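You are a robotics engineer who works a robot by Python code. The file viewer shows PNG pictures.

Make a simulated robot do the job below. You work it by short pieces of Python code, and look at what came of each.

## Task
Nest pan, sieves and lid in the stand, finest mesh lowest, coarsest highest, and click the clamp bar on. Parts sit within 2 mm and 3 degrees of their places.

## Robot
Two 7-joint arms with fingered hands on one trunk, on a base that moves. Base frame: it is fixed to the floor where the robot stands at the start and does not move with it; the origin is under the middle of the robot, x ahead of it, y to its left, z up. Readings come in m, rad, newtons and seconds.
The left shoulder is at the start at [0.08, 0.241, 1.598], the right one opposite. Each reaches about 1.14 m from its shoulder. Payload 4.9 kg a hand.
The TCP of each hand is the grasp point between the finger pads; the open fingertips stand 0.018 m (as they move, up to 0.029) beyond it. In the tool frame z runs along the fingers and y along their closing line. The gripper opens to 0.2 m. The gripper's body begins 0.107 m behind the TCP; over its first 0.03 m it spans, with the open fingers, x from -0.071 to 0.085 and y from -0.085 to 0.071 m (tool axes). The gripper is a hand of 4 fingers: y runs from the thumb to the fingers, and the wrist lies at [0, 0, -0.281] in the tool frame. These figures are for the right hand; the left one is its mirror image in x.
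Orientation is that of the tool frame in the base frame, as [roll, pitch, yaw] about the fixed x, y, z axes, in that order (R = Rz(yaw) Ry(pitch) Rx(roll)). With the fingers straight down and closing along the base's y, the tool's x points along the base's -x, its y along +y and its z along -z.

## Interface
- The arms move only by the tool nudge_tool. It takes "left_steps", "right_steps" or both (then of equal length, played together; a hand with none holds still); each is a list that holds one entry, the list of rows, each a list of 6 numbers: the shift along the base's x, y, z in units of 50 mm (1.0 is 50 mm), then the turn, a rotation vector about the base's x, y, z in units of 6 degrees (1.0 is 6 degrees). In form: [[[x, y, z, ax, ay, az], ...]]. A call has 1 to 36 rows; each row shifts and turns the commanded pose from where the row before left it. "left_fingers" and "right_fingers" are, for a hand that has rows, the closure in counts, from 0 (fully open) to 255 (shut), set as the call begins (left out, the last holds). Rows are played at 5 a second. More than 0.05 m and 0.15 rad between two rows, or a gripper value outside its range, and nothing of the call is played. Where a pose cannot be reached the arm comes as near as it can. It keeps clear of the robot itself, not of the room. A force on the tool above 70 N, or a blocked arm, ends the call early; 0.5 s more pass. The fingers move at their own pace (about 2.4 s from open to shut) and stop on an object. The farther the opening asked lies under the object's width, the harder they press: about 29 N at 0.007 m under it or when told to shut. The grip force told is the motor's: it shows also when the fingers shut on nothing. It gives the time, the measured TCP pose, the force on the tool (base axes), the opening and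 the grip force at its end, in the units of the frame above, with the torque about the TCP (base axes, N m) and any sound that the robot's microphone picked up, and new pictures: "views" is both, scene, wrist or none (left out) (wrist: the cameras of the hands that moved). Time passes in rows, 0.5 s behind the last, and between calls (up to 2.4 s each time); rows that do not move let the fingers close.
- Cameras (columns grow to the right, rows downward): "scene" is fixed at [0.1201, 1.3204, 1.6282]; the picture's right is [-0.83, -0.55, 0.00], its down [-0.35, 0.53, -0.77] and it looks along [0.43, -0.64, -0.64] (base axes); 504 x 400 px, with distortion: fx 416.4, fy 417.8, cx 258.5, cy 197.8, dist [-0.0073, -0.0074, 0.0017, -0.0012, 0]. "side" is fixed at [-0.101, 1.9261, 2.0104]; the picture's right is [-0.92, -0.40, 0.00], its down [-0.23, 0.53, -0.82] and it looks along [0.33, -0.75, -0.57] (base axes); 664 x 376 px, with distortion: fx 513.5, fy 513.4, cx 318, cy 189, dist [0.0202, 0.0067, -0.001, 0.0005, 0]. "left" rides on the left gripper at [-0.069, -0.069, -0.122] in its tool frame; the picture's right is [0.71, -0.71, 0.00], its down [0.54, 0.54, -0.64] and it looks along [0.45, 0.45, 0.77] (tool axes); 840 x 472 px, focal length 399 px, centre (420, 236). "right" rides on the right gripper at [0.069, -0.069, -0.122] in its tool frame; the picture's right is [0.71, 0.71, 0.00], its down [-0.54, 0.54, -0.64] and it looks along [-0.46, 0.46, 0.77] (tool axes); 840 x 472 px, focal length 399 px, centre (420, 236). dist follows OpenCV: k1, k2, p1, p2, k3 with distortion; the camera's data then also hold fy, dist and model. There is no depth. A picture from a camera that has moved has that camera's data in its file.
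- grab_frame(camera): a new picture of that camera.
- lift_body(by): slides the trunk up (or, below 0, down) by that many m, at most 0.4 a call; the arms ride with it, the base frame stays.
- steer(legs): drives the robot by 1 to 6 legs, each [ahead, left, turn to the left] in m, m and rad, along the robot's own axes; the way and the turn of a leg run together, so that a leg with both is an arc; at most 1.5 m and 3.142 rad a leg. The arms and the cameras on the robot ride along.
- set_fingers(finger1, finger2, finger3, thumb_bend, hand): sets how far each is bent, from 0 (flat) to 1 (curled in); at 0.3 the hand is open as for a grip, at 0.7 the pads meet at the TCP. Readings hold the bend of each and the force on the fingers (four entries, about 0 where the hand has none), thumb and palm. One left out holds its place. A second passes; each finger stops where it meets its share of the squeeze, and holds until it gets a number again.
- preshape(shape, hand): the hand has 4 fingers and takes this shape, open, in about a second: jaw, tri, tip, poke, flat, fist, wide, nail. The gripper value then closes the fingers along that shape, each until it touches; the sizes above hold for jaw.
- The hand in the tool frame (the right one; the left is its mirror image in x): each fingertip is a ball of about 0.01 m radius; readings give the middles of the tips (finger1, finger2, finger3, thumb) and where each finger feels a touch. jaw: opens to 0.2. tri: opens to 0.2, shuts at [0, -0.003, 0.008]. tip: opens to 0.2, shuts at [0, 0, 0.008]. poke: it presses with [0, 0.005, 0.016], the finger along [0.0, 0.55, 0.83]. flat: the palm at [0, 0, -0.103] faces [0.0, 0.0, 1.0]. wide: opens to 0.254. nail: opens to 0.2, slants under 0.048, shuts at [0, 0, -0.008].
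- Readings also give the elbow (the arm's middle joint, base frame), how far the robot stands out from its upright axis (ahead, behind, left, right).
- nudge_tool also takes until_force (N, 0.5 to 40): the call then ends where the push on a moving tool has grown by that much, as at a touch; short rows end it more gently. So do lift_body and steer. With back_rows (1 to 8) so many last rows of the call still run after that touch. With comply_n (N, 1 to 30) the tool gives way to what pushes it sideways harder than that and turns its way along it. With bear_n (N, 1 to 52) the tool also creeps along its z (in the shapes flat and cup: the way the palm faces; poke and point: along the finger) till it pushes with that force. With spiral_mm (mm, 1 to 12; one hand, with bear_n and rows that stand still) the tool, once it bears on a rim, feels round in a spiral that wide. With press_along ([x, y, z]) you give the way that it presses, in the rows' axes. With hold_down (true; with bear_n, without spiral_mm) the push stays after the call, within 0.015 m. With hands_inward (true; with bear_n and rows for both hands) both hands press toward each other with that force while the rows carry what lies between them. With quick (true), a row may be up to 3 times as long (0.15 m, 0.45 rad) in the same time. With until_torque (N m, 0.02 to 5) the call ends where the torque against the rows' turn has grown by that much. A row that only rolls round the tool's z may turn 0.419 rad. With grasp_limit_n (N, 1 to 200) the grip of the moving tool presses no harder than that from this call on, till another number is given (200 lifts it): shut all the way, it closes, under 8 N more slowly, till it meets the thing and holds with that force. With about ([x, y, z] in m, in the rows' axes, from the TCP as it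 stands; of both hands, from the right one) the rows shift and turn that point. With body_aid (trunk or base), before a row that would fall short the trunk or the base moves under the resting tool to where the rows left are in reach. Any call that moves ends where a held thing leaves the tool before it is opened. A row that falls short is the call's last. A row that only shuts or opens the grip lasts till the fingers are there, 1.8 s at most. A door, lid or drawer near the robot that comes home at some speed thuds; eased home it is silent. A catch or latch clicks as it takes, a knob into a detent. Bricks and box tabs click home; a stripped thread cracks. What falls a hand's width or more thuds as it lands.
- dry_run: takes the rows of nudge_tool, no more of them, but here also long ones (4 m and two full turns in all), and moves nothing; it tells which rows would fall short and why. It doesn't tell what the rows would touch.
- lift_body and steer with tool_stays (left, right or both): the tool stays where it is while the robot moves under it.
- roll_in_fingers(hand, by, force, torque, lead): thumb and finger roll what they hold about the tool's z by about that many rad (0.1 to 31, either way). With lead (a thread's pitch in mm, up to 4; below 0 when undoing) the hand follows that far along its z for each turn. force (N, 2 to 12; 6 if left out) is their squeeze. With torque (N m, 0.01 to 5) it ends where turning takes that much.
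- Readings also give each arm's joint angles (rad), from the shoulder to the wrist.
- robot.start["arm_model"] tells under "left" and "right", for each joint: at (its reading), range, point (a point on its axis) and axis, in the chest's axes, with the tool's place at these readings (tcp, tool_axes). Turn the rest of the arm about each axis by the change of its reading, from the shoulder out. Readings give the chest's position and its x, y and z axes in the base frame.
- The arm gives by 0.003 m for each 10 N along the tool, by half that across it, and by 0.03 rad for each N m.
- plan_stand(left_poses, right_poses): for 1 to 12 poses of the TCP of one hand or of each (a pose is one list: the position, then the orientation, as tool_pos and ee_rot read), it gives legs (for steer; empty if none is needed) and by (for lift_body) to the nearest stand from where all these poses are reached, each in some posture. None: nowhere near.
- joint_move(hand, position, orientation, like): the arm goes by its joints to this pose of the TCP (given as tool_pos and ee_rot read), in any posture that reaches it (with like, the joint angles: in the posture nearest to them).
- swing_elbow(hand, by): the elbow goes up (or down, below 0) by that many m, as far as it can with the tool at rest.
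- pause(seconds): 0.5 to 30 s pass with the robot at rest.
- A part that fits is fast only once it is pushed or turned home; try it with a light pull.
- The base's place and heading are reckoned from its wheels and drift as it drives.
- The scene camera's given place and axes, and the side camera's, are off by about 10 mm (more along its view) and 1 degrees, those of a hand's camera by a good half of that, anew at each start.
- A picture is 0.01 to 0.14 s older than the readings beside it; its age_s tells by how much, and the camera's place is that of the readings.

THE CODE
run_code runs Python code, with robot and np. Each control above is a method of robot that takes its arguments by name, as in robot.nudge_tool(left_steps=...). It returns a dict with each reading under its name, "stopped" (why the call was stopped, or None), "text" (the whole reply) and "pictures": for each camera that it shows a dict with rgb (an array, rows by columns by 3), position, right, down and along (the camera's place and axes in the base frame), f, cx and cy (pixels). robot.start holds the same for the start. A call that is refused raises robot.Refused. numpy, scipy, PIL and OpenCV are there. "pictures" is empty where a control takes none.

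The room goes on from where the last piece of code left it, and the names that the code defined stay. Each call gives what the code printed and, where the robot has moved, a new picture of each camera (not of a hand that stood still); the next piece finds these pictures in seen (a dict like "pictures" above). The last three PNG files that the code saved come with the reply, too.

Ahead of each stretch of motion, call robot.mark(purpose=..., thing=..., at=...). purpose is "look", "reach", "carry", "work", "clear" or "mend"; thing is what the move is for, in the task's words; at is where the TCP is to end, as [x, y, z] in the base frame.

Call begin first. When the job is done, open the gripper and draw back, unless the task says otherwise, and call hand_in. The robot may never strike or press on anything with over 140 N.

Request:
begin()

```text
The code runs in /workdir/runs/start0.
time_s: 0.0
left_tool_pos: [0.5929, 0.5542, 1.0591]
left_ee_rot: [3.141, -0.002, -3.141]
left_ft_force: [0.0, 0.0, 0.0]
left_ft_torque: [-0.01, 0.02, -0.01]
left_opening: 0.2
left_grip_force: 0.1
left_shape: jaw
left_bend: [0.3, 0.3, 0.3, 0.3]
left_finger forces: [0.0, 0.0, 0.0, 0.1, 0.1, 0.0]
left_fingertips: [[-0.1102, 0.0008, 0.0087], [0.0001, 0.1102, 0.0082], [0.1097, 0.0004, 0.0082], [0.0005, -0.11, 0.0074]]
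left_joint angles: [0.414, 0.394, 0.185, 1.628, -0.077, -2.014, 0.953]
left_elbow: [0.2691, 0.3343, 1.2012]
right_tool_pos: [0.5308, -0.4772, 1.0155]
right_ee_rot: [3.141, -0.002, -3.141]
right_ft_force: [-0.2, 0.3, -0.1]
right_ft_torque: [0.01, -0.01, 0.03]
right_opening: 0.1999
right_grip_force: 0.1
right_shape: jaw
right_bend: [0.3, 0.3, 0.3, 0.3]
right_finger forces: [0.0, 0.0, 0.0, 0.1, 0.0, 0.0]
right_fingertips: [[0.109, 0.0, 0.0079], [0.0004, 0.1087, 0.0087], [-0.1095, -0.0007, 0.0076], [0.0007, -0.1101, 0.0081]]
right_joint angles: [1.553, 0.902, -1.759, 1.841, 0.88, -1.592, -1.225]
right_elbow: [0.1285, -0.5878, 1.3176]
trunk travel left (down, up): [-0.616, 0.224]
robot x, y, heading: [0.0015, -0.0054, 0.002]
stands out: [0.714, 0.3, 0.676, 0.677]
chest position: [0.0051, -0.0012, 1.5978]
chest axes: [[1.0, 0.0, -0.0034], [0.0, 1.0, 0.0006], [0.0034, -0.0006, 1.0]]
at 0 s; pictures: scene, right, left, side
```

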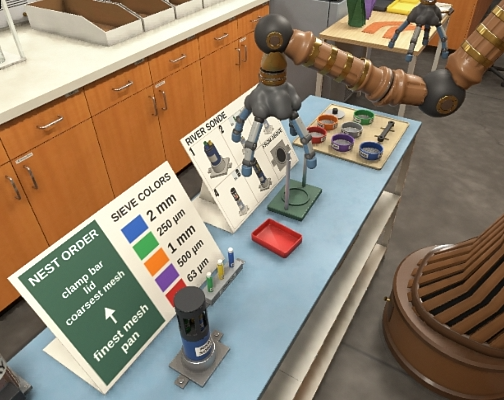

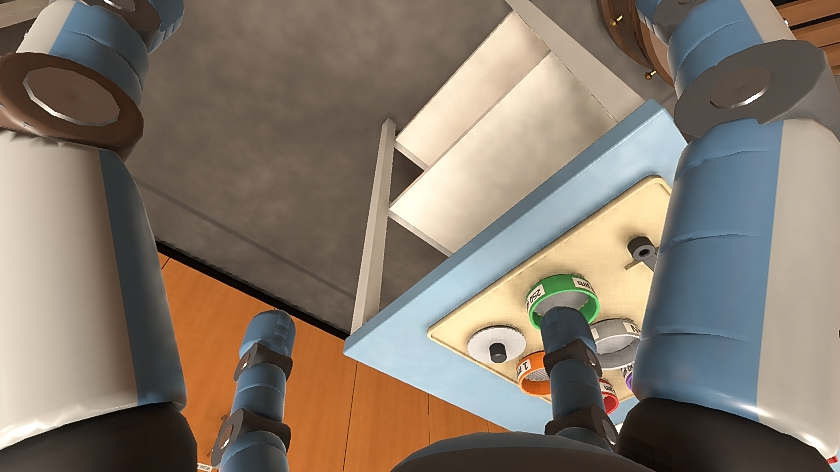

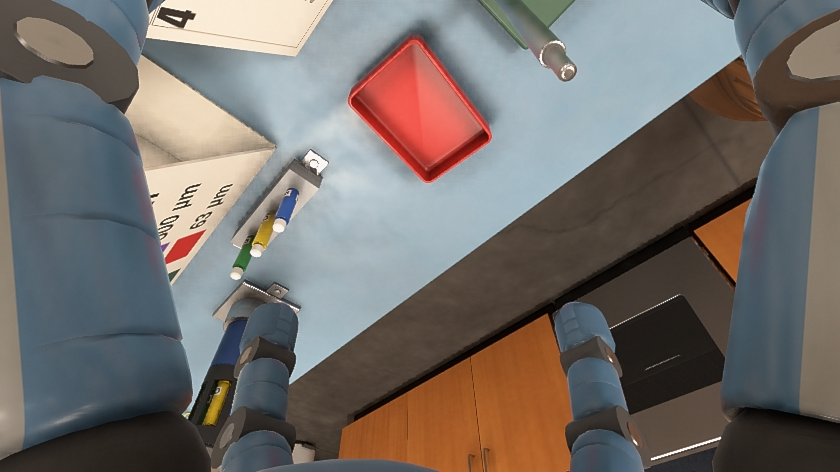

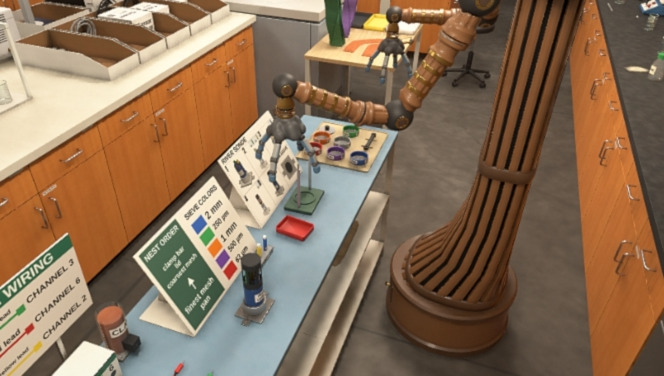

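```python
import numpy as np, cv2, os
from PIL import Image
print(os.getcwd())
S=robot.start
print(S.keys())
for k,v in S['pictures'].items():
    print(k,{a:(b if a!='rgb' else b.shape) for a,b in v.items()})
def crop(p,box,s,name):
    im=Image.fromarray(p['rgb']).crop(box)
    im=im.resize((im.width*s,im.height*s),Image.BICUBIC); im.save(name)
P=S['pictures']
crop(P['scene'],(250,90,420,240),6,'a.png')
crop(P['side'],(270,110,400,230),8,'b.png')
crop(P['right'],(420,170,700,440),4,'c.png')
print(S['arm_model'])
print(S['text'])
```

```text
/workdir/runs/start0
dict_keys(['stopped', 'text', 'time_s', 'left_tool_pos', 'left_ee_rot', 'left_ft_force', 'left_ft_torque', 'left_opening', 'left_grip_force', 'left_shape', 'left_bend', 'left_finger forces', 'left_fingertips', 'left_joint angles', 'left_elbow', 'right_tool_pos', 'right_ee_rot', 'right_ft_force', 'right_ft_torque', 'right_opening', 'right_grip_force', 'right_shape', 'right_bend', 'right_finger forces', 'right_fingertips', 'right_joint angles', 'right_elbow', 'trunk travel left (down, up)', 'robot x, y, heading', 'stands out', 'chest position', 'chest axes', 'pictures', 'arm_model'])
scene {'position': array([0.1201, 1.3204, 1.6282]), 'right': array([-0.8326, -0.5539,  0.    ]), 'down': array([-0.3546,  0.533 , -0.7682]), 'along': array([ 0.4255, -0.6396, -0.6402]), 'f': 416.4, 'cx': 258.5, 'cy': 197.8, 'fy': 417.8, 'dist': array([-0.0073, -0.0074,  0.0017, -0.0012,  0.    ]), 'model': 'radial', 'age_s': 0.022, 'rgb': (400, 504, 3)}
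right {'position': array([ 0.4628, -0.5464,  1.137 ]), 'right': array([-0.7064,  0.7078,  0.0015]), 'down': array([0.5439, 0.5415, 0.6411]), 'along': array([ 0.4529,  0.4536, -0.7675]), 'f': 399.1, 'cx': 420.0, 'cy': 236.0, 'age_s': 0.025, 'rgb': (472, 840, 3)}
left {'position': array([0.6621, 0.4869, 1.1808]), 'right': array([-0.7067, -0.7075,  0.0009]), 'down': array([-0.5412,  0.5414,  0.6434]), 'along': array([-0.4557,  0.4542, -0.7655]), 'f': 399.1, 'cx': 420.0, 'cy': 236.0, 'age_s': 0.02, 'rgb': (472, 840, 3)}
side {'position': array([-0.101 ,  1.9261,  2.0104]), 'right': array([-0.9151, -0.4032,  0.    ]), 'down': array([-0.2316,  0.5255, -0.8186]), 'along': array([ 0.3301, -0.7491, -0.5743]), 'f': 513.5, 'cx': 318.0, 'cy': 189.0, 'fy': 513.4, 'dist': array([ 0.0202,  0.0067, -0.001 ,  0.0005,  0.    ]), 'model': 'radial', 'age_s': 0.04, 'rgb': (376, 664, 3)}
{'left': {'at': [0.41417, 0.39497, 0.18431, 1.62787, -0.07662, -2.01411, 0.95312], 'range': [[-1.8675, 1.8675], [-1.15192, 2.16421], [-2.56563, 2.56563], [0.03491, 2.56563], [-2.86234, 2.86234], [-2.00713, 2.00713], [-3.00197, 3.00197]], 'point': [[0.0743, 0.242, 0.1106], [0.0746, 0.2419, 0.0003], [0.1223, 0.2626, -0.1234], [0.2648, 0.333, -0.3963], [0.3783, 0.4098, -0.3764], [0.5843, 0.5567, -0.255], [0.5847, 0.5566, -0.325]], 'axis': [[-0.0034, 0.0006, 1.0], [0.4025, -0.9154, 0.0019], [-0.3553, -0.1543, 0.9219], [0.5502, -0.8318, 0.0729], [-0.7341, -0.5235, -0.4324], [0.5791, -0.8153, 0.0039], [-0.0054, 0.0009, 1.0]], 'slides': [False, False, False, False, False, False, False], 'tcp': [0.5859, 0.5564, -0.5357], 'tool_axes': [[-1.0, 0.0, -0.0054], [0.0, 1.0, -0.0009], [0.0054, -0.0009, -1.0]]}, 'right': {'at': [1.55299, 0.90286, -1.75964, 1.84062, 0.88017, -1.59157, -1.22574], 'range': [[-1.8675, 1.8675], [-1.15192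, 2.16421], [-2.56563, 2.56563], [0.03491, 2.56563], [-2.86234, 2.86234], [-2.00713, 2.00713], [-3.00197, 3.00197]], 'point': [[0.0743, -0.2399, 0.1108], [0.0746, -0.24, 0.0005], [0.0768, -0.3454, -0.0825], [0.1224, -0.5857, -0.2822], [0.2581, -0.5709, -0.305], [0.5222, -0.4759, -0.2978], [0.5226, -0.476, -0.3678]], 'axis': [[0.0034, -0.0006, -1.0], [-0.9998, -0.0178, -0.0033], [0.0161, -0.7854, -0.6188], [0.196, -0.6044, 0.7722], [0.9407, 0.3382, 0.0259], [0.3382, -0.9411, 0.0025], [0.0058, -0.0006, -1.0]], 'slides': [False, False, False, False, False, False, False], 'tcp': [0.5238, -0.4761, -0.5785], 'tool_axes': [[-1.0, 0.0001, -0.0058], [0.0001, 1.0, -0.0006], [0.0058, -0.0006, -1.0]]}}
time_s: 0.0
left_tool_pos: [0.5929, 0.5542, 1.0591]
left_ee_rot: [3.141, -0.002, -3.141]
left_ft_force: [0.0, 0.0, 0.0]
left_ft_torque: [-0.01, 0.02, -0.01]
left_opening: 0.2
left_grip_force: 0.1
left_shape: jaw
left_bend: [0.3, 0.3, 0.3, 0.3]
left_finger forces: [0.0, 0.0, 0.0, 0.1, 0.1, 0.0]
left_fingertips: [[-0.1102, 0.0008, 0.0087], [0.0001, 0.1102, 0.0082], [0.1097, 0.0004, 0.0082], [0.0005, -0.11, 0.0074]]
left_joint angles: [0.414, 0.394, 0.185, 1.628, -0.077, -2.014, 0.953]
left_elbow: [0.2691, 0.3343, 1.2012]
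right_tool_pos: [0.5308, -0.4772, 1.0155]
right_ee_rot: [3.141, -0.002, -3.141]
right_ft_force: [-0.2, 0.3, -0.1]
right_ft_torque: [0.01, -0.01, 0.03]
right_opening: 0.1999
right_grip_force: 0.1
right_shape: jaw
right_bend: [0.3, 0.3, 0.3, 0.3]
right_finger forces: [0.0, 0.0, 0.0, 0.1, 0.0, 0.0]
right_fingertips: [[0.109, 0.0, 0.0079], [0.0004, 0.1087, 0.0087], [-0.1095, -0.0007, 0.0076], [0.0007, -0.1101, 0.0081]]
right_joint angles: [1.553, 0.902, -1.759, 1.841, 0.88, -1.592, -1.225]
right_elbow: [0.1285, -0.5878, 1.3176]
trunk travel left (down, up): [-0.616, 0.224]
robot x, y, heading: [0.0015, -0.0054, 0.002]
stands out: [0.714, 0.3, 0.676, 0.677]
chest position: [0.0051, -0.0012, 1.5978]
chest axes: [[1.0, 0.0, -0.0034], [0.0, 1.0, 0.0006], [0.0034, -0.0006, 1.0]]
at 0 s; pictures: a.png, b.png, c.png
```

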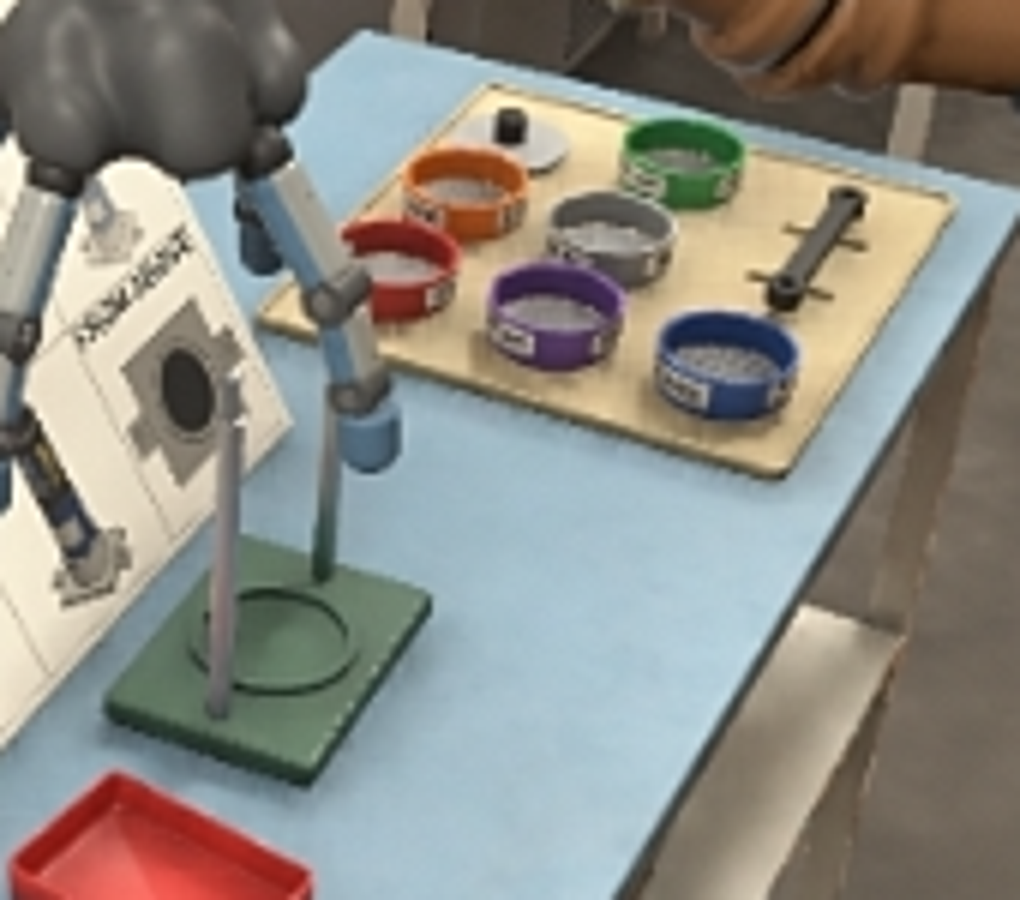

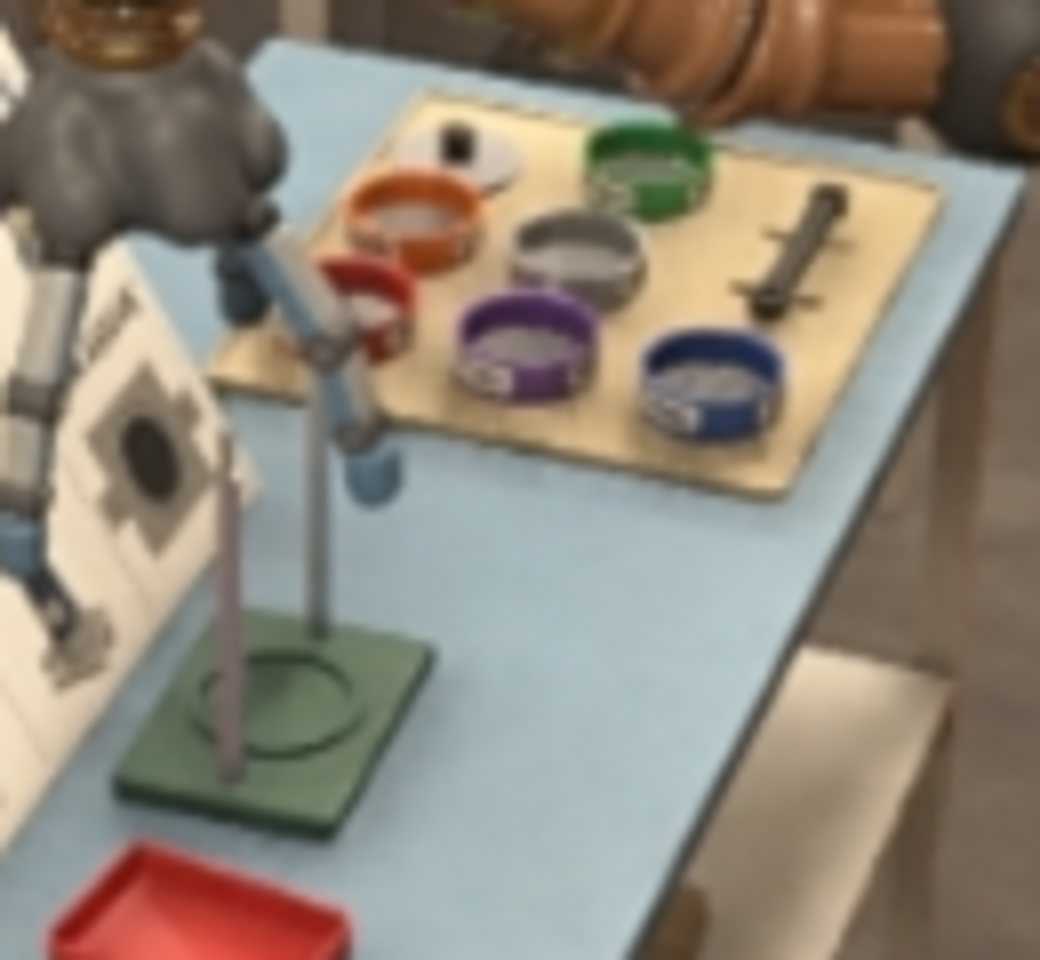

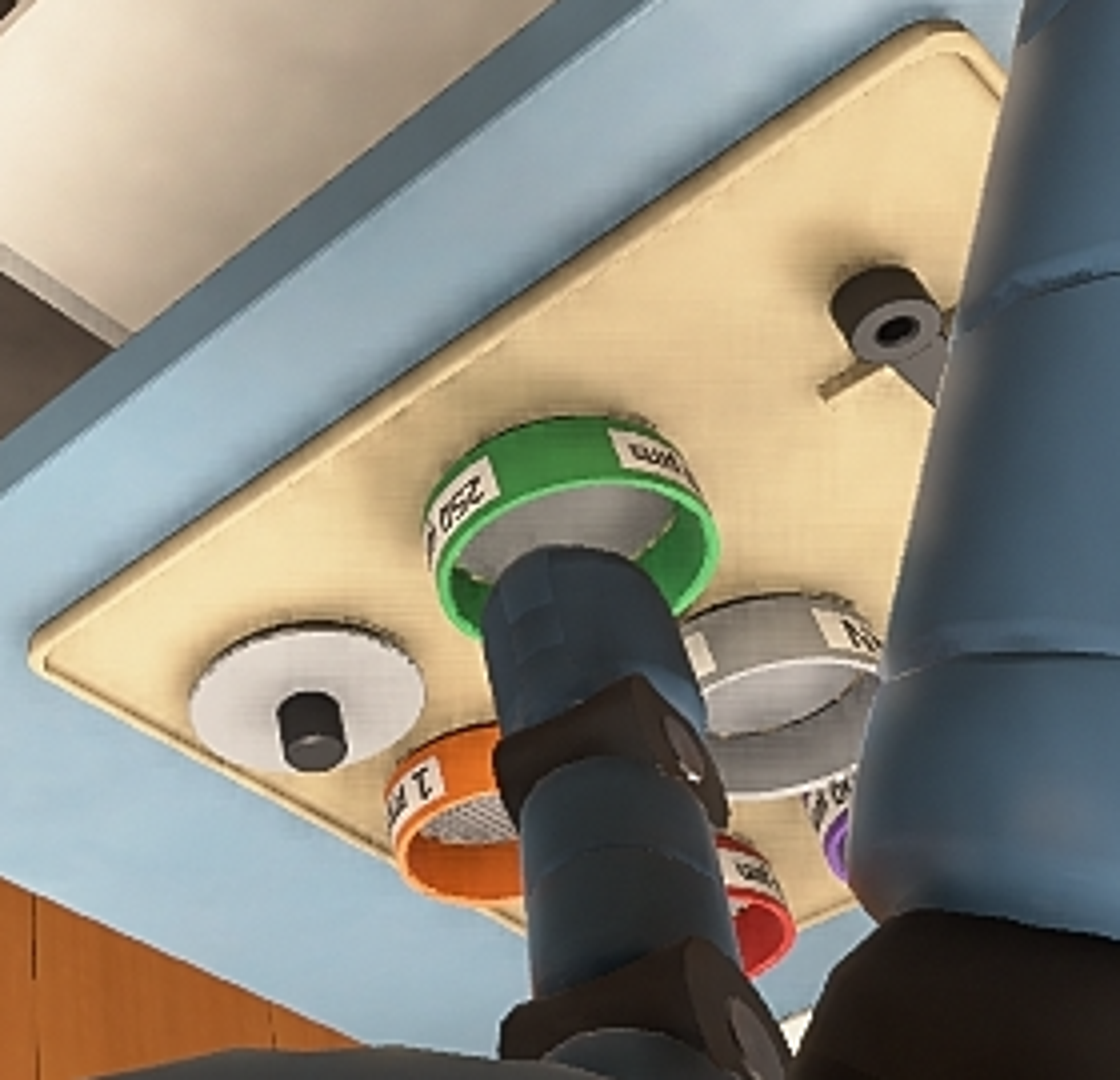

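```python
crop(P['scene'],(0,150,250,400),5,'a.png')
crop(P['left'],(440,0,640,120),6,'b.png')
crop(P['scene'],(170,70,330,240),6,'c.png')
```

```text
at 0 s; pictures: a.png, b.png, c.png
```

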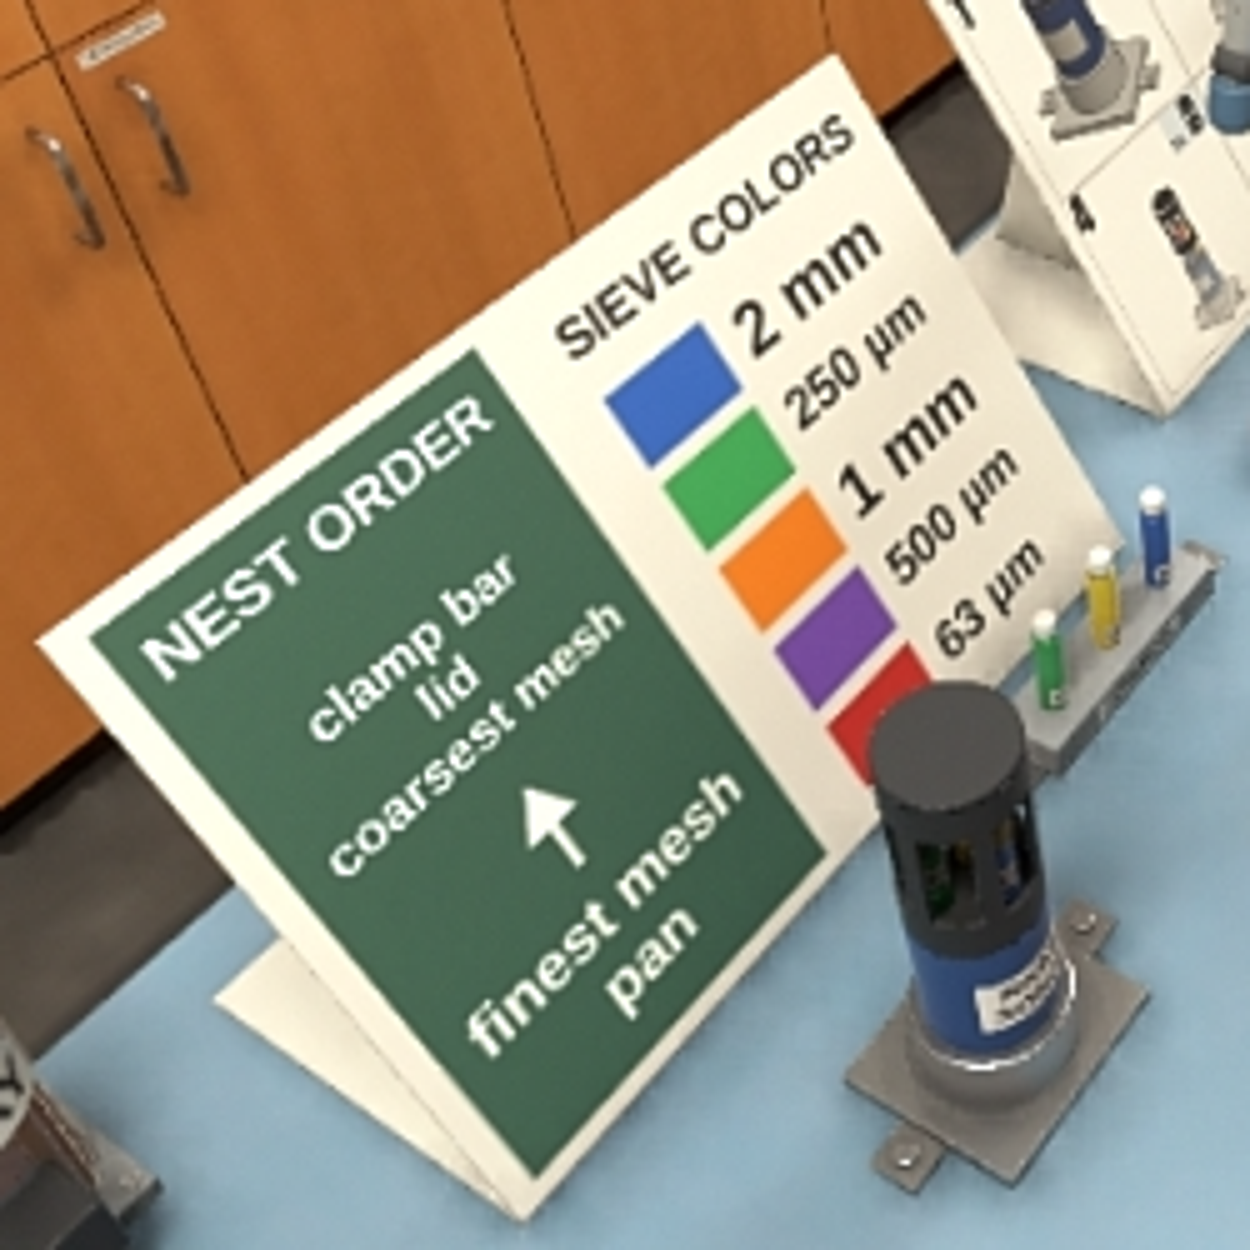

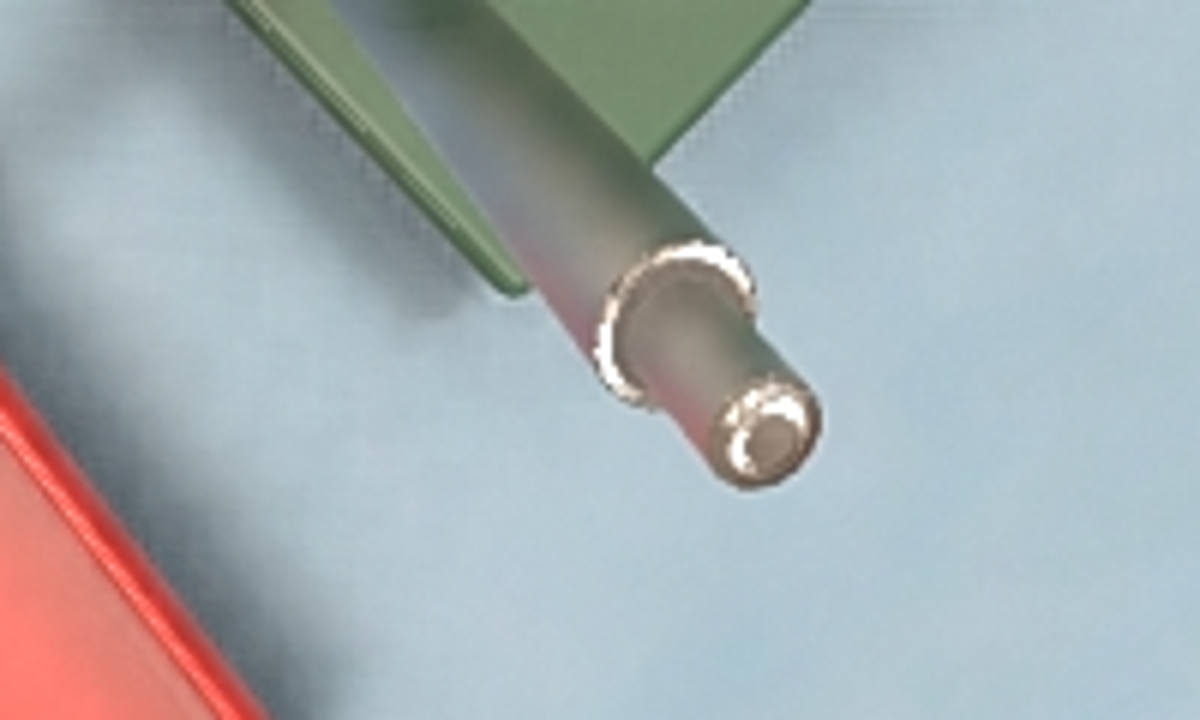

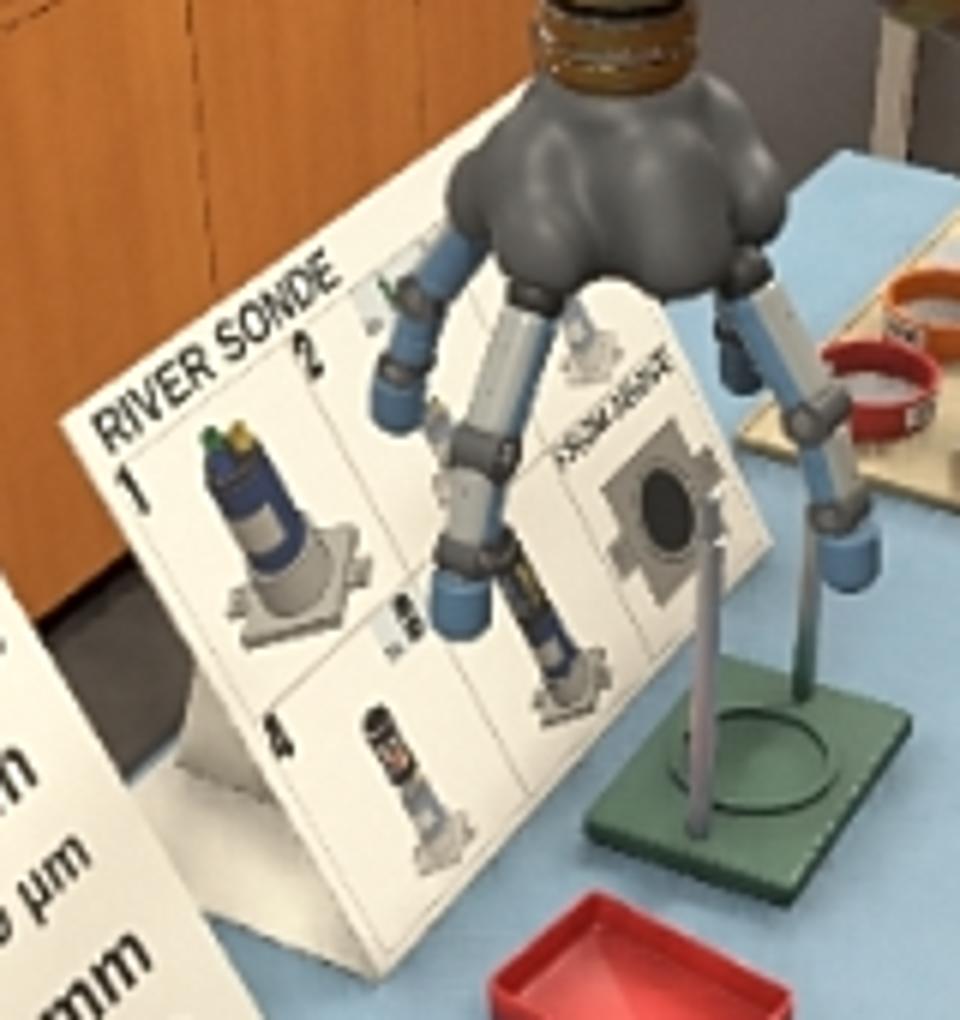

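```python
from scipy.spatial.transform import Rotation as Rot
from scipy.optimize import least_squares
def camR(p): return np.array([p['right'],p['down'],p['along']],float)
def Kof(p): return np.array([[p['f'],0,p['cx']],[0,p.get('fy',p['f']),p['cy']],[0,0,1.]])
def proj(p,X):
    X=np.atleast_2d(X); c=(X-p['position'])@camR(p).T
    x=c[:,0]/c[:,2]; y=c[:,1]/c[:,2]
    d=p.get('dist',None)
    if d is not None:
        r2=x*x+y*y; k=1+d[0]*r2+d[1]*r2**2+d[4]*r2**3
        x,y=x*k+2*d[2]*x*y+d[3]*(r2+2*x*x), y*k+d[2]*(r2+2*y*y)+2*d[3]*x*y
    return np.c_[p['f']*x+p['cx'],p.get('fy',p['f'])*y+p['cy']]
def ray(p,uv):
    d=p.get('dist',np.zeros(5))
    n=cv2.undistortPoints(np.array([[uv]],float),Kof(p),np.array(d,float))[0,0]
    v=camR(p).T@np.array([n[0],n[1],1]); return v/np.linalg.norm(v)
def onz(p,uv,z):
    v=ray(p,uv); return p['position']+v*(z-p['position'][2])/v[2]
def tri(obs):
    A=np.zeros((3,3));b=np.zeros(3)
    for p,uv in obs:
        v=ray(p,uv);M=np.eye(3)-np.outer(v,v);A+=M;b+=M@p['position']
    X=np.linalg.solve(A,b)
    return X,[np.round(proj(p,X)[0]-uv,1) for p,uv in obs]
np.set_printoptions(precision=4,suppress=True,linewidth=160)
sc=lambda u,v:('scene',(250+u/6,90+v/6))
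sd=lambda u,v:('side',(270+u/8,110+v/8))
rt=lambda u,v:('right',(420+u/4,170+v/4))
lf=lambda u,v:('left',(440+u/6,v/6))
OB={'tab_back':[sc(365,33),sd(275,42),('right',(344,353))],
'tab_front':[sd(1024,175),('right',(660,108))],
'tray_fb':[sc(490,86),sd(425,92),rt(30,650)],
'tray_ff':[sc(955,200),sd(942,188),rt(950,28)],
'tray_nf':[sc(783,470),sd(780,490)],
'tray_nb':[sc(258,318),sd(208,375)],
'knob':[sc(511,113),sd(457,130),rt(314,753)],
'eye_far':[sc(848,192),sd(830,192),rt(895,328)],
'eye_near':[sc(786,280),sd(768,292)],
'green':[sc(684,147),sd(648,152),rt(578,565)],
'post_near_top':[sc(232,378),sd(228,437),lf(770,440)],
'post_near_base':[sc(218,711),sd(232,776)],
'post_far_base':[sc(322,577),sd(318,634)],
'ring':[sc(272,641),sd(277,704)],
'base_nf':[sc(310,768),sd(330,822),lf(515,280)],
'base_ff':[sc(431,597),sd(436,650)],
'base_nb':[sc(104,703),sd(113,782)],
'blue':[sc(729,343),sd(713,362)],
'purple':[sc(557,292),sd(528,322)],
'pan':[sc(612,218),sd(579,240)],
'orange':[sc(466,173),sd(414,201)],
}
for k,o in OB.items():
    print(k,*tri([(P[c],np.array(uv)) for c,uv in o]))
```

```text
tab_back [ 0.9131 -0.2573  0.7837] [array([-5.3, -2.3]), array([4.5, 1.1]), array([ 1. , -1.8])]
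tab_front [ 0.4251 -0.286   0.7835] [array([3.2, 0.4]), array([-14.5,  14.3])]
tray_fb [ 0.7855 -0.2104  0.7941] [array([-5.2, -1.9]), array([4.8, 1.6]), array([-0.8,  1.3])]
tray_ff [ 0.4496 -0.2277  0.7954] [array([-5.2, -1.1]), array([5.4, 0.9]), array([-4.1,  5.6])]
tray_nf [0.2702 0.7197 1.2012] [array([-2.3,  3.3]), array([ 1.1, -2.1])]
tray_nb [ 1.1953 -0.6767  0.2163] [array([-1.2, -2.3]), array([1.4, 2.1])]
knob [ 0.7305 -0.1265  0.8226] [array([-5. , -1.4]), array([4.6, 1.2]), array([-0.8,  1.5])]
eye_far [ 0.5025 -0.1625  0.8142] [array([-4.9, -0.9]), array([5. , 0.9]), array([-3.1,  4.4])]
eye_near [0.2602 0.7889 1.3133] [array([ 0.3, -1.9]), array([-0. ,  1.1])]
green [ 0.6133 -0.1474  0.8223] [array([-5.1, -1.3]), array([4.9, 1.3]), array([-1.7,  2.9])]
post_near_top [0.5867 0.4892 1.0025] [array([-3.7, -2.4]), array([5.9, 0. ]), array([-28.7,  -6.1])]
post_near_base [0.6072 0.4618 0.7749] [array([-5.5, -2.6]), array([4.5, 1.6])]
post_far_base [0.5876 0.3968 0.8272] [array([-6.1, -2.1]), array([4.9, 1.1])]
ring [0.6067 0.4085 0.7846] [array([-5.6, -2.4]), array([4.5, 1.4])]
base_nf [0.5319 0.4961 0.7985] [array([-4.8, -2.6]), array([6.1, 0.7]), array([-10.4,  -1.8])]
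base_ff [0.4854 0.4904 0.9142] [array([-6.7, -0.2]), array([ 4.9, -0.3])]
base_nb [0.6929 0.4326 0.7212] [array([-4.4, -3.2]), array([3.8, 2.2])]
blue [0.2316 0.9278 1.3753] [array([-0.5,  1.3]), array([ 0.1, -0.6])]
purple [-0.1282  1.9927  2.0563] [array([ 0.7, -1.4]), array([-6.2, 16.5])]
pan [0.0737 1.4585 1.7186] [array([ 1.3, 19.6]), array([1.2, 6.8])]
orange [0.1229 1.3603 1.66  ] [array([157.7, 117.7]), array([13.3,  8.1])]
at 0 s; pictures: none, as the robot has not moved
```

```python
def gridcrop(p,box,s,name,step=10,pts=None):
    im=Image.fromarray(p['rgb']).crop(box)
    im=np.array(im.resize((im.width*s,im.height*s),Image.BICUBIC))
    if pts is not None:
        for u,v in pts:
            cv2.circle(im,(int(round((u-box[0])*s)),int(round((v-box[1])*s))),2,(255,0,255),-1)
    Image.fromarray(im).save(name)
def Rof(rpy): return Rot.from_euler('xyz',rpy).as_matrix()
tips={h:np.array(S[h+'_tool_pos'])+np.array(S[h+'_fingertips'])@Rof(S[h+'_ee_rot']).T for h in ('left','right')}
print(tips)
allt=np.vstack([tips['left'],tips['right']])
for c in ('scene','side'): print(c,proj(P[c],allt))
print(proj(P['left'],tips['left']),proj(P['right'],tips['right']))
gridcrop(P['scene'],(160,110,340,310),6,'a.png',pts=proj(P['scene'],allt))
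gridcrop(P['side'],(210,130,340,280),8,'b.png',pts=proj(P['side'],allt))
gridcrop(P['left'],(200,0,640,350),3,'c.png',pts=proj(P['left'],tips['left']))
```

```text
{'left': array([[0.7031, 0.5551, 1.0502],
       [0.5927, 0.6644, 1.051 ],
       [0.4832, 0.5545, 1.0511],
       [0.5925, 0.4442, 1.0516]]), 'right': array([[ 0.4218, -0.4773,  1.0078],
       [ 0.5303, -0.3685,  1.0069],
       [ 0.6403, -0.4778,  1.0077],
       [ 0.5301, -0.5873,  1.0073]])}
scene [[235.3892 133.5012]
 [245.8227 166.6716]
 [308.5215 159.2554]
 [292.3502 127.0931]
 [442.4022  52.0391]
 [407.3901  54.9045]
 [390.341   41.2702]
 [423.6795  39.0886]]
side [[267.0205 155.3854]
 [280.4617 177.6   ]
 [323.3433 168.4787]
 [307.9236 147.0087]
 [417.1115  75.2071]
 [389.4166  79.9694]
 [375.1172  68.451 ]
 [402.1345  64.3362]]
[[145.1938 -10.379 ]
 [275.4124 330.5094]
 [568.0524 330.3643]
 [704.5985  -9.8906]] [[697.1015  -5.3415]
 [567.4847 329.8033]
 [274.1082 332.1258]
 [145.3299  -9.7611]]
at 0 s; pictures: a.png, b.png, c.png
```

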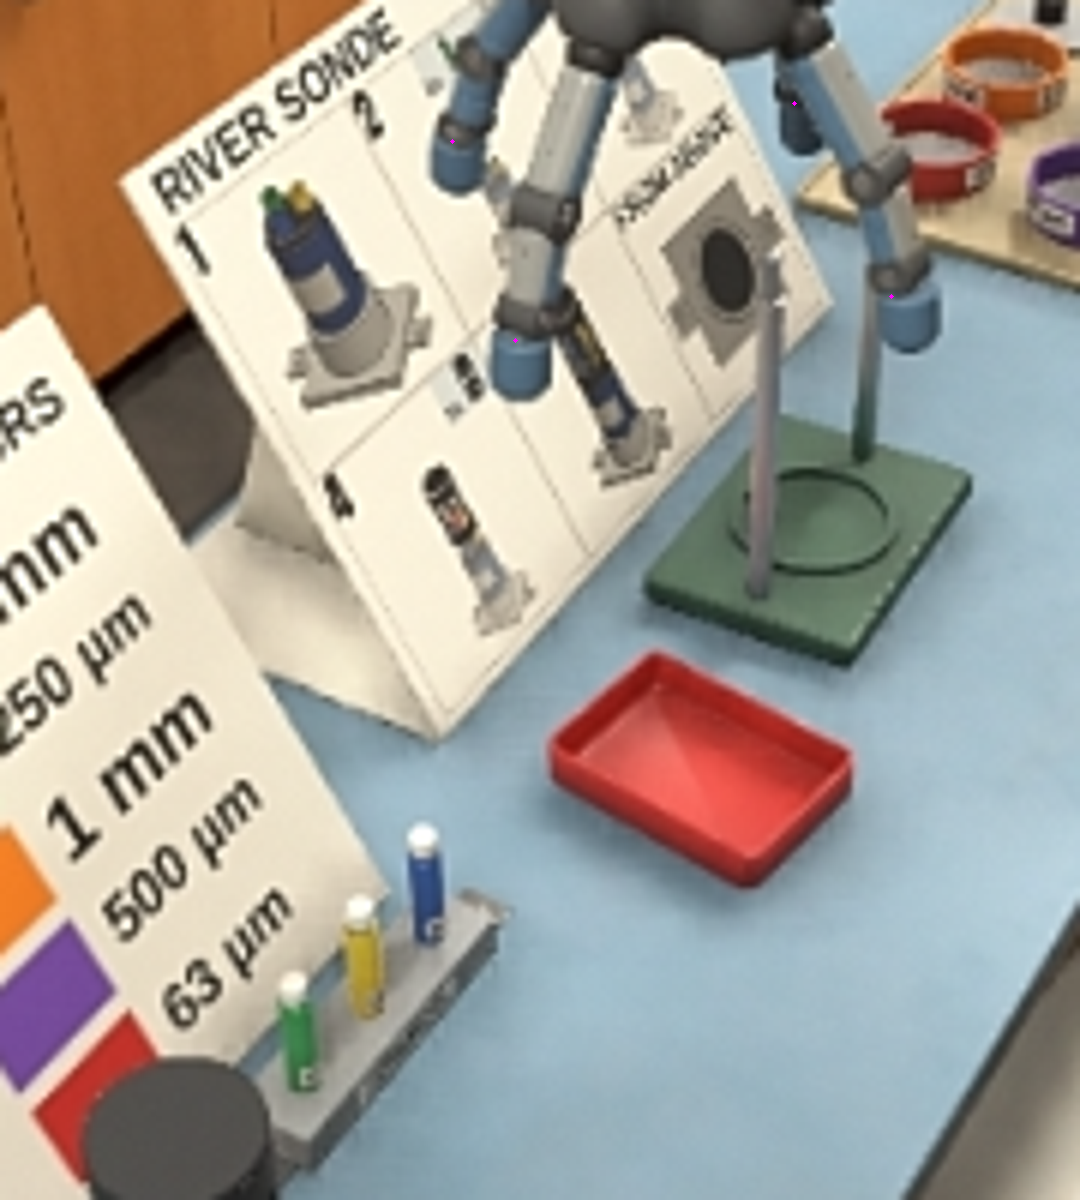

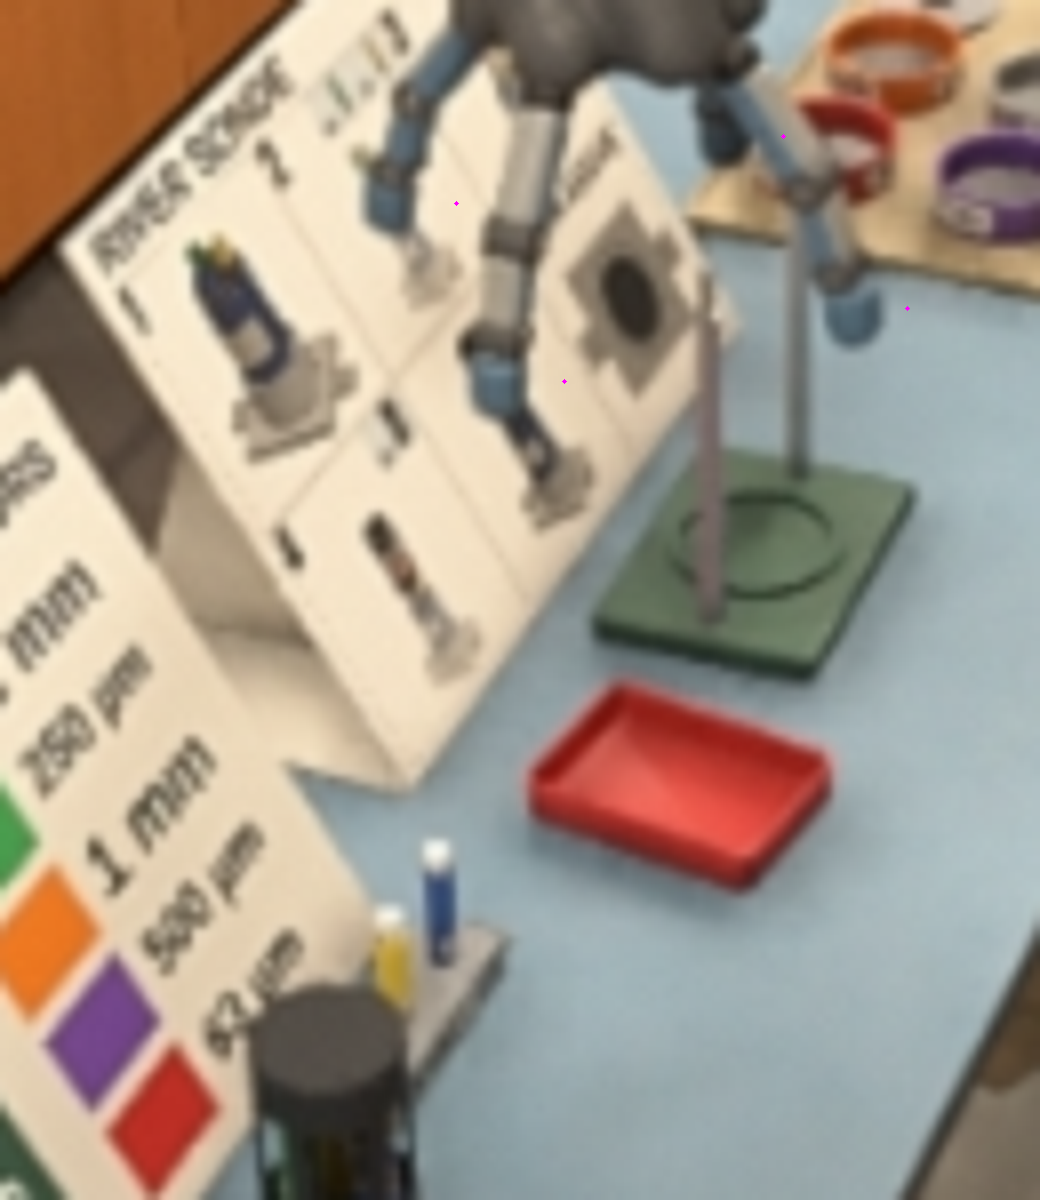

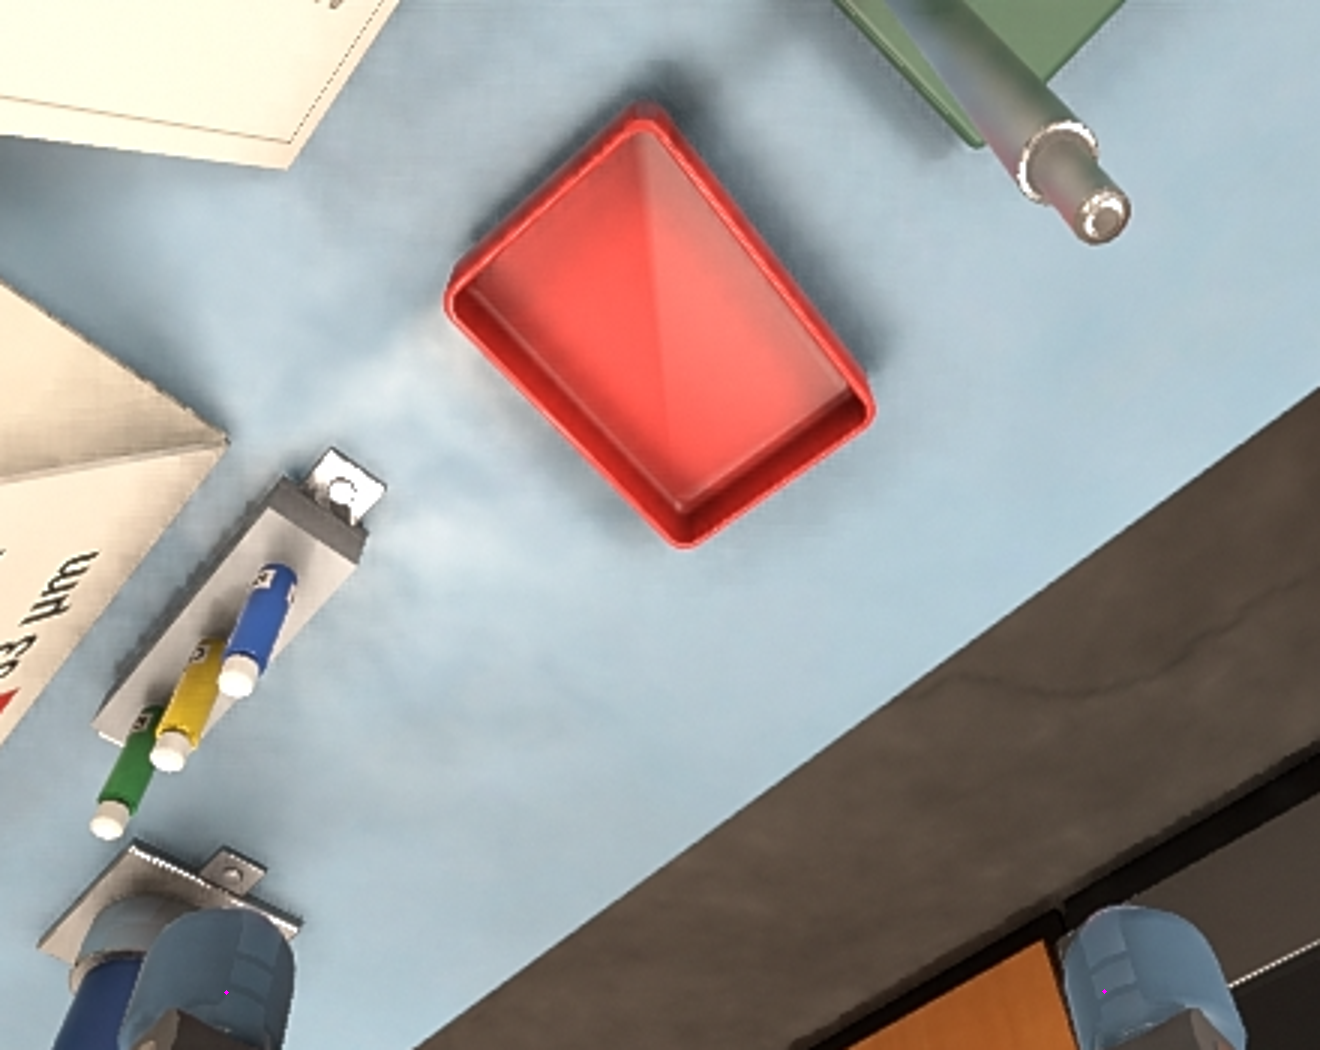

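```python
s2=lambda u,v:('scene',(160+u/6,110+v/6))
d2=lambda u,v:('side',(210+u/8,130+v/8))
l2=lambda u,v:('left',(200+u/3,v/3))
OB.update({
'vb':[s2(423,836),d2(437,852),l2(236,682)],
'vy':[s2(360,908),d2(390,917),l2(168,757)],
'vg':[s2(292,983),l2(107,823)],
'sign1':[s2(437,740),d2(411,790),l2(288,168)],
'r1':[s2(657,654),d2(620,683),l2(642,118)],
'r2':[s2(550,750),d2(530,778),l2(449,303)],
'r3':[s2(750,860),d2(746,860),l2(683,545)],
'r4':[s2(851,755),d2(830,762),l2(873,410)],
'sign_top':[s2(120,182),d2(58,243)],
'sign2_top':[s2(44,306),d2(27,368)],
'sign_far':[s2(833,303),d2(742,325)],
'f1':[s2(456,168),d2(388,210)],'f2':[s2(521,373),d2(497,392)],'f3':[s2(912,326),d2(853,320)],'f4':[s2(803,132),d2(722,140)],
})
OB['tab_front']=[sd(1024,175),('right',(653,100))]
known={'f1':tips['left'][0],'f2':tips['left'][1],'f3':tips['left'][2],'f4':tips['left'][3]}
groups={'table':['tab_back','tab_front','sign1','sign_far'],'tray':['tray_fb','tray_ff','tray_nf','tray_nb'],'eye':['eye_far','eye_near'],
 'rim':['green','blue','purple','pan','orange'],'base':['post_near_base','post_far_base','ring','base_nf','base_ff','base_nb'],'r':['r1','r2','r3','r4'],'v':['vb','vy','vg'],'st':['sign_top']}
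cams=['scene','side','left','right']; names=list(OB)
def adj(p,d):
    q=dict(p); R=Rot.from_rotvec(d[3:]).as_matrix()
    q['position']=p['position']+d[:3]
    for k in ('right','down','along'): q[k]=R@p[k]
    return q
X0=np.array([onz(P[OB[n][0][0]],OB[n][0][1],0.82) for n in names])
def res(x):
    C={c:adj(P[c],x[6*i:6*i+6]) for i,c in enumerate(cams)}
    X=x[24:].reshape(-1,3); r=[]
    for i,c in enumerate(cams):
        s=1 if i<2 else .55
        r+=list(x[6*i:6*i+3]/(0.008*s))+list(x[6*i+3:6*i+6]/(0.012*s))
    for j,n in enumerate(names):
        for c,uv in OB[n]: r+=list((proj(C[c],X[j])[0]-uv)/(0.5 if c in('scene','side') else 1.0))
        if n in known: r+=list((X[j]-known[n])/0.003)
    for g,l in groups.items():
        z=np.array([X[names.index(n),2] for n in l]); r+=list((z-z.mean())/0.001)
    return np.array(r)
sol=least_squares(res,np.r_[np.zeros(24),X0.ravel()],loss='soft_l1')
print(sol.cost,sol.x[:24].reshape(4,6))
C0={c:adj(P[c],sol.x[6*i:6*i+6]) for i,c in enumerate(cams)}
W={n:sol.x[24+3*j:27+3*j] for j,n in enumerate(names)}
for n in names: print(n,W[n],[np.round(proj(C0[c],W[n])[0]-uv,1).tolist() for c,uv in OB[n]])
```

```text
17.310401698561392 [[-0.0005 -0.0046  0.0004 -0.0029 -0.0135  0.001 ]
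 [-0.0014 -0.0015  0.001  -0.0055  0.0082 -0.01  ]
 [ 0.0003  0.0023 -0.0055 -0.0017  0.0044  0.0037]
 [-0.001   0.0002  0.0024  0.0032  0.0049 -0.0033]]
tab_back [ 0.9007 -0.2653  0.795 ] [[-0.4, -0.2], [-0.0, 0.0], [0.2, -1.0]]
tab_front [ 0.41   -0.3049  0.7942] [[-0.0, -1.2], [0.2, 0.1]]
tray_fb [ 0.7738 -0.2195  0.8049] [[0.0, -0.1], [0.4, 0.5], [-0.2, 0.5]]
tray_ff [ 0.4424 -0.2359  0.8052] [[-0.3, -0.0], [0.0, 0.1], [0.1, -0.2]]
tray_nf [0.4244 0.1226 0.8051] [[-0.0, 0.1], [0.1, -0.1]]
tray_nb [0.7565 0.1429 0.8051] [[0.0, -0.1], [-0.0, 0.1]]
knob [ 0.7208 -0.1375  0.8323] [[0.1, 0.2], [0.0, 0.0], [-0.2, 0.3]]
eye_far [ 0.4952 -0.1726  0.8238] [[0.1, 0.1], [-0.2, -0.2], [-0.0, 0.0]]
eye_near [ 0.4897 -0.0451  0.8238] [[-0.0, 0.1], [0.0, -0.1]]
green [ 0.6047 -0.1584  0.8319] [[0.0, -0.0], [0.1, 0.1], [-0.1, 0.1]]
post_near_top [0.5812 0.4839 1.0093] [[0.7, 0.0], [0.3, -0.7], [-0.4, -0.1]]
post_near_base [0.5859 0.4783 0.806 ] [[0.1, -0.1], [-0.1, 0.1]]
post_far_base [0.5958 0.3523 0.806 ] [[0.1, -0.2], [-0.0, 0.3]]
ring [0.5907 0.415  0.806 ] [[0.1, -0.0], [-0.1, 0.1]]
base_nf [0.527  0.4914 0.806 ] [[-0.3, 0.0], [0.1, -0.0], [0.2, 0.1]]
base_ff [0.5375 0.3376 0.806 ] [[0.2, 0.2], [-0.3, -0.2]]
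base_nb [0.6372 0.505  0.806 ] [[0.1, 0.1], [-0.1, -0.1]]
blue [0.4884 0.0547 0.8319] [[-0.0, 0.0], [0.0, -0.0]]
purple [0.5978 0.0568 0.8319] [[0.0, -0.0], [-0.0, 0.1]]
pan [ 0.6059 -0.0437  0.8319] [[0.0, 0.1], [-0.0, -0.1]]
orange [ 0.7106 -0.0467  0.8319] [[-0.1, 0.0], [0.1, -0.1]]
vb [0.5849 0.7569 0.8728] [[-0.0, 0.2], [-0.1, -0.1], [0.2, -0.2]]
vy [0.583  0.8021 0.8726] [[-0.0, -0.0], [-0.1, -0.0], [0.2, 0.0]]
vg [0.5816 0.847  0.8722] [[0.0, -0.1], [-0.1, 0.2]]
sign1 [0.6633 0.6435 0.7948] [[0.8, 0.1], [-0.1, 0.1], [-0.4, -0.1]]
r1 [0.6002 0.554  0.8134] [[-0.5, 0.0], [-0.5, 0.2], [1.1, 0.0]]
r2 [0.6056 0.6343 0.813 ] [[0.2, -0.4], [-0.2, 0.4], [-0.1, 0.1]]
r3 [0.4918 0.6442 0.8129] [[0.1, -0.0], [-0.1, -0.1], [-0.0, 0.2]]
r4 [0.4855 0.5638 0.8133] [[0.0, 0.4], [-0.0, -0.4], [-0.0, -0.1]]
sign_top [0.8203 0.6474 1.0546] [[-0.0, -0.2], [0.0, 0.3]]
sign2_top [0.7745 0.7427 1.06  ] [[-0.0, -0.0], [0.0, 0.1]]
sign_far [0.6884 0.2187 0.7947] [[0.0, -0.0], [-0.0, 0.0]]
f1 [0.7054 0.5554 1.0512] [[-0.1, 0.2], [0.3, -0.1]]
f2 [0.5937 0.6652 1.0504] [[-0.1, -0.0], [0.3, -0.1]]
f3 [0.4795 0.5535 1.0508] [[-0.4, 0.0], [0.2, -0.1]]
f4 [0.5926 0.4439 1.0519] [[-0.1, -0.3], [0.2, 0.6]]
at 0 s; pictures: none, as the robot has not moved
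```

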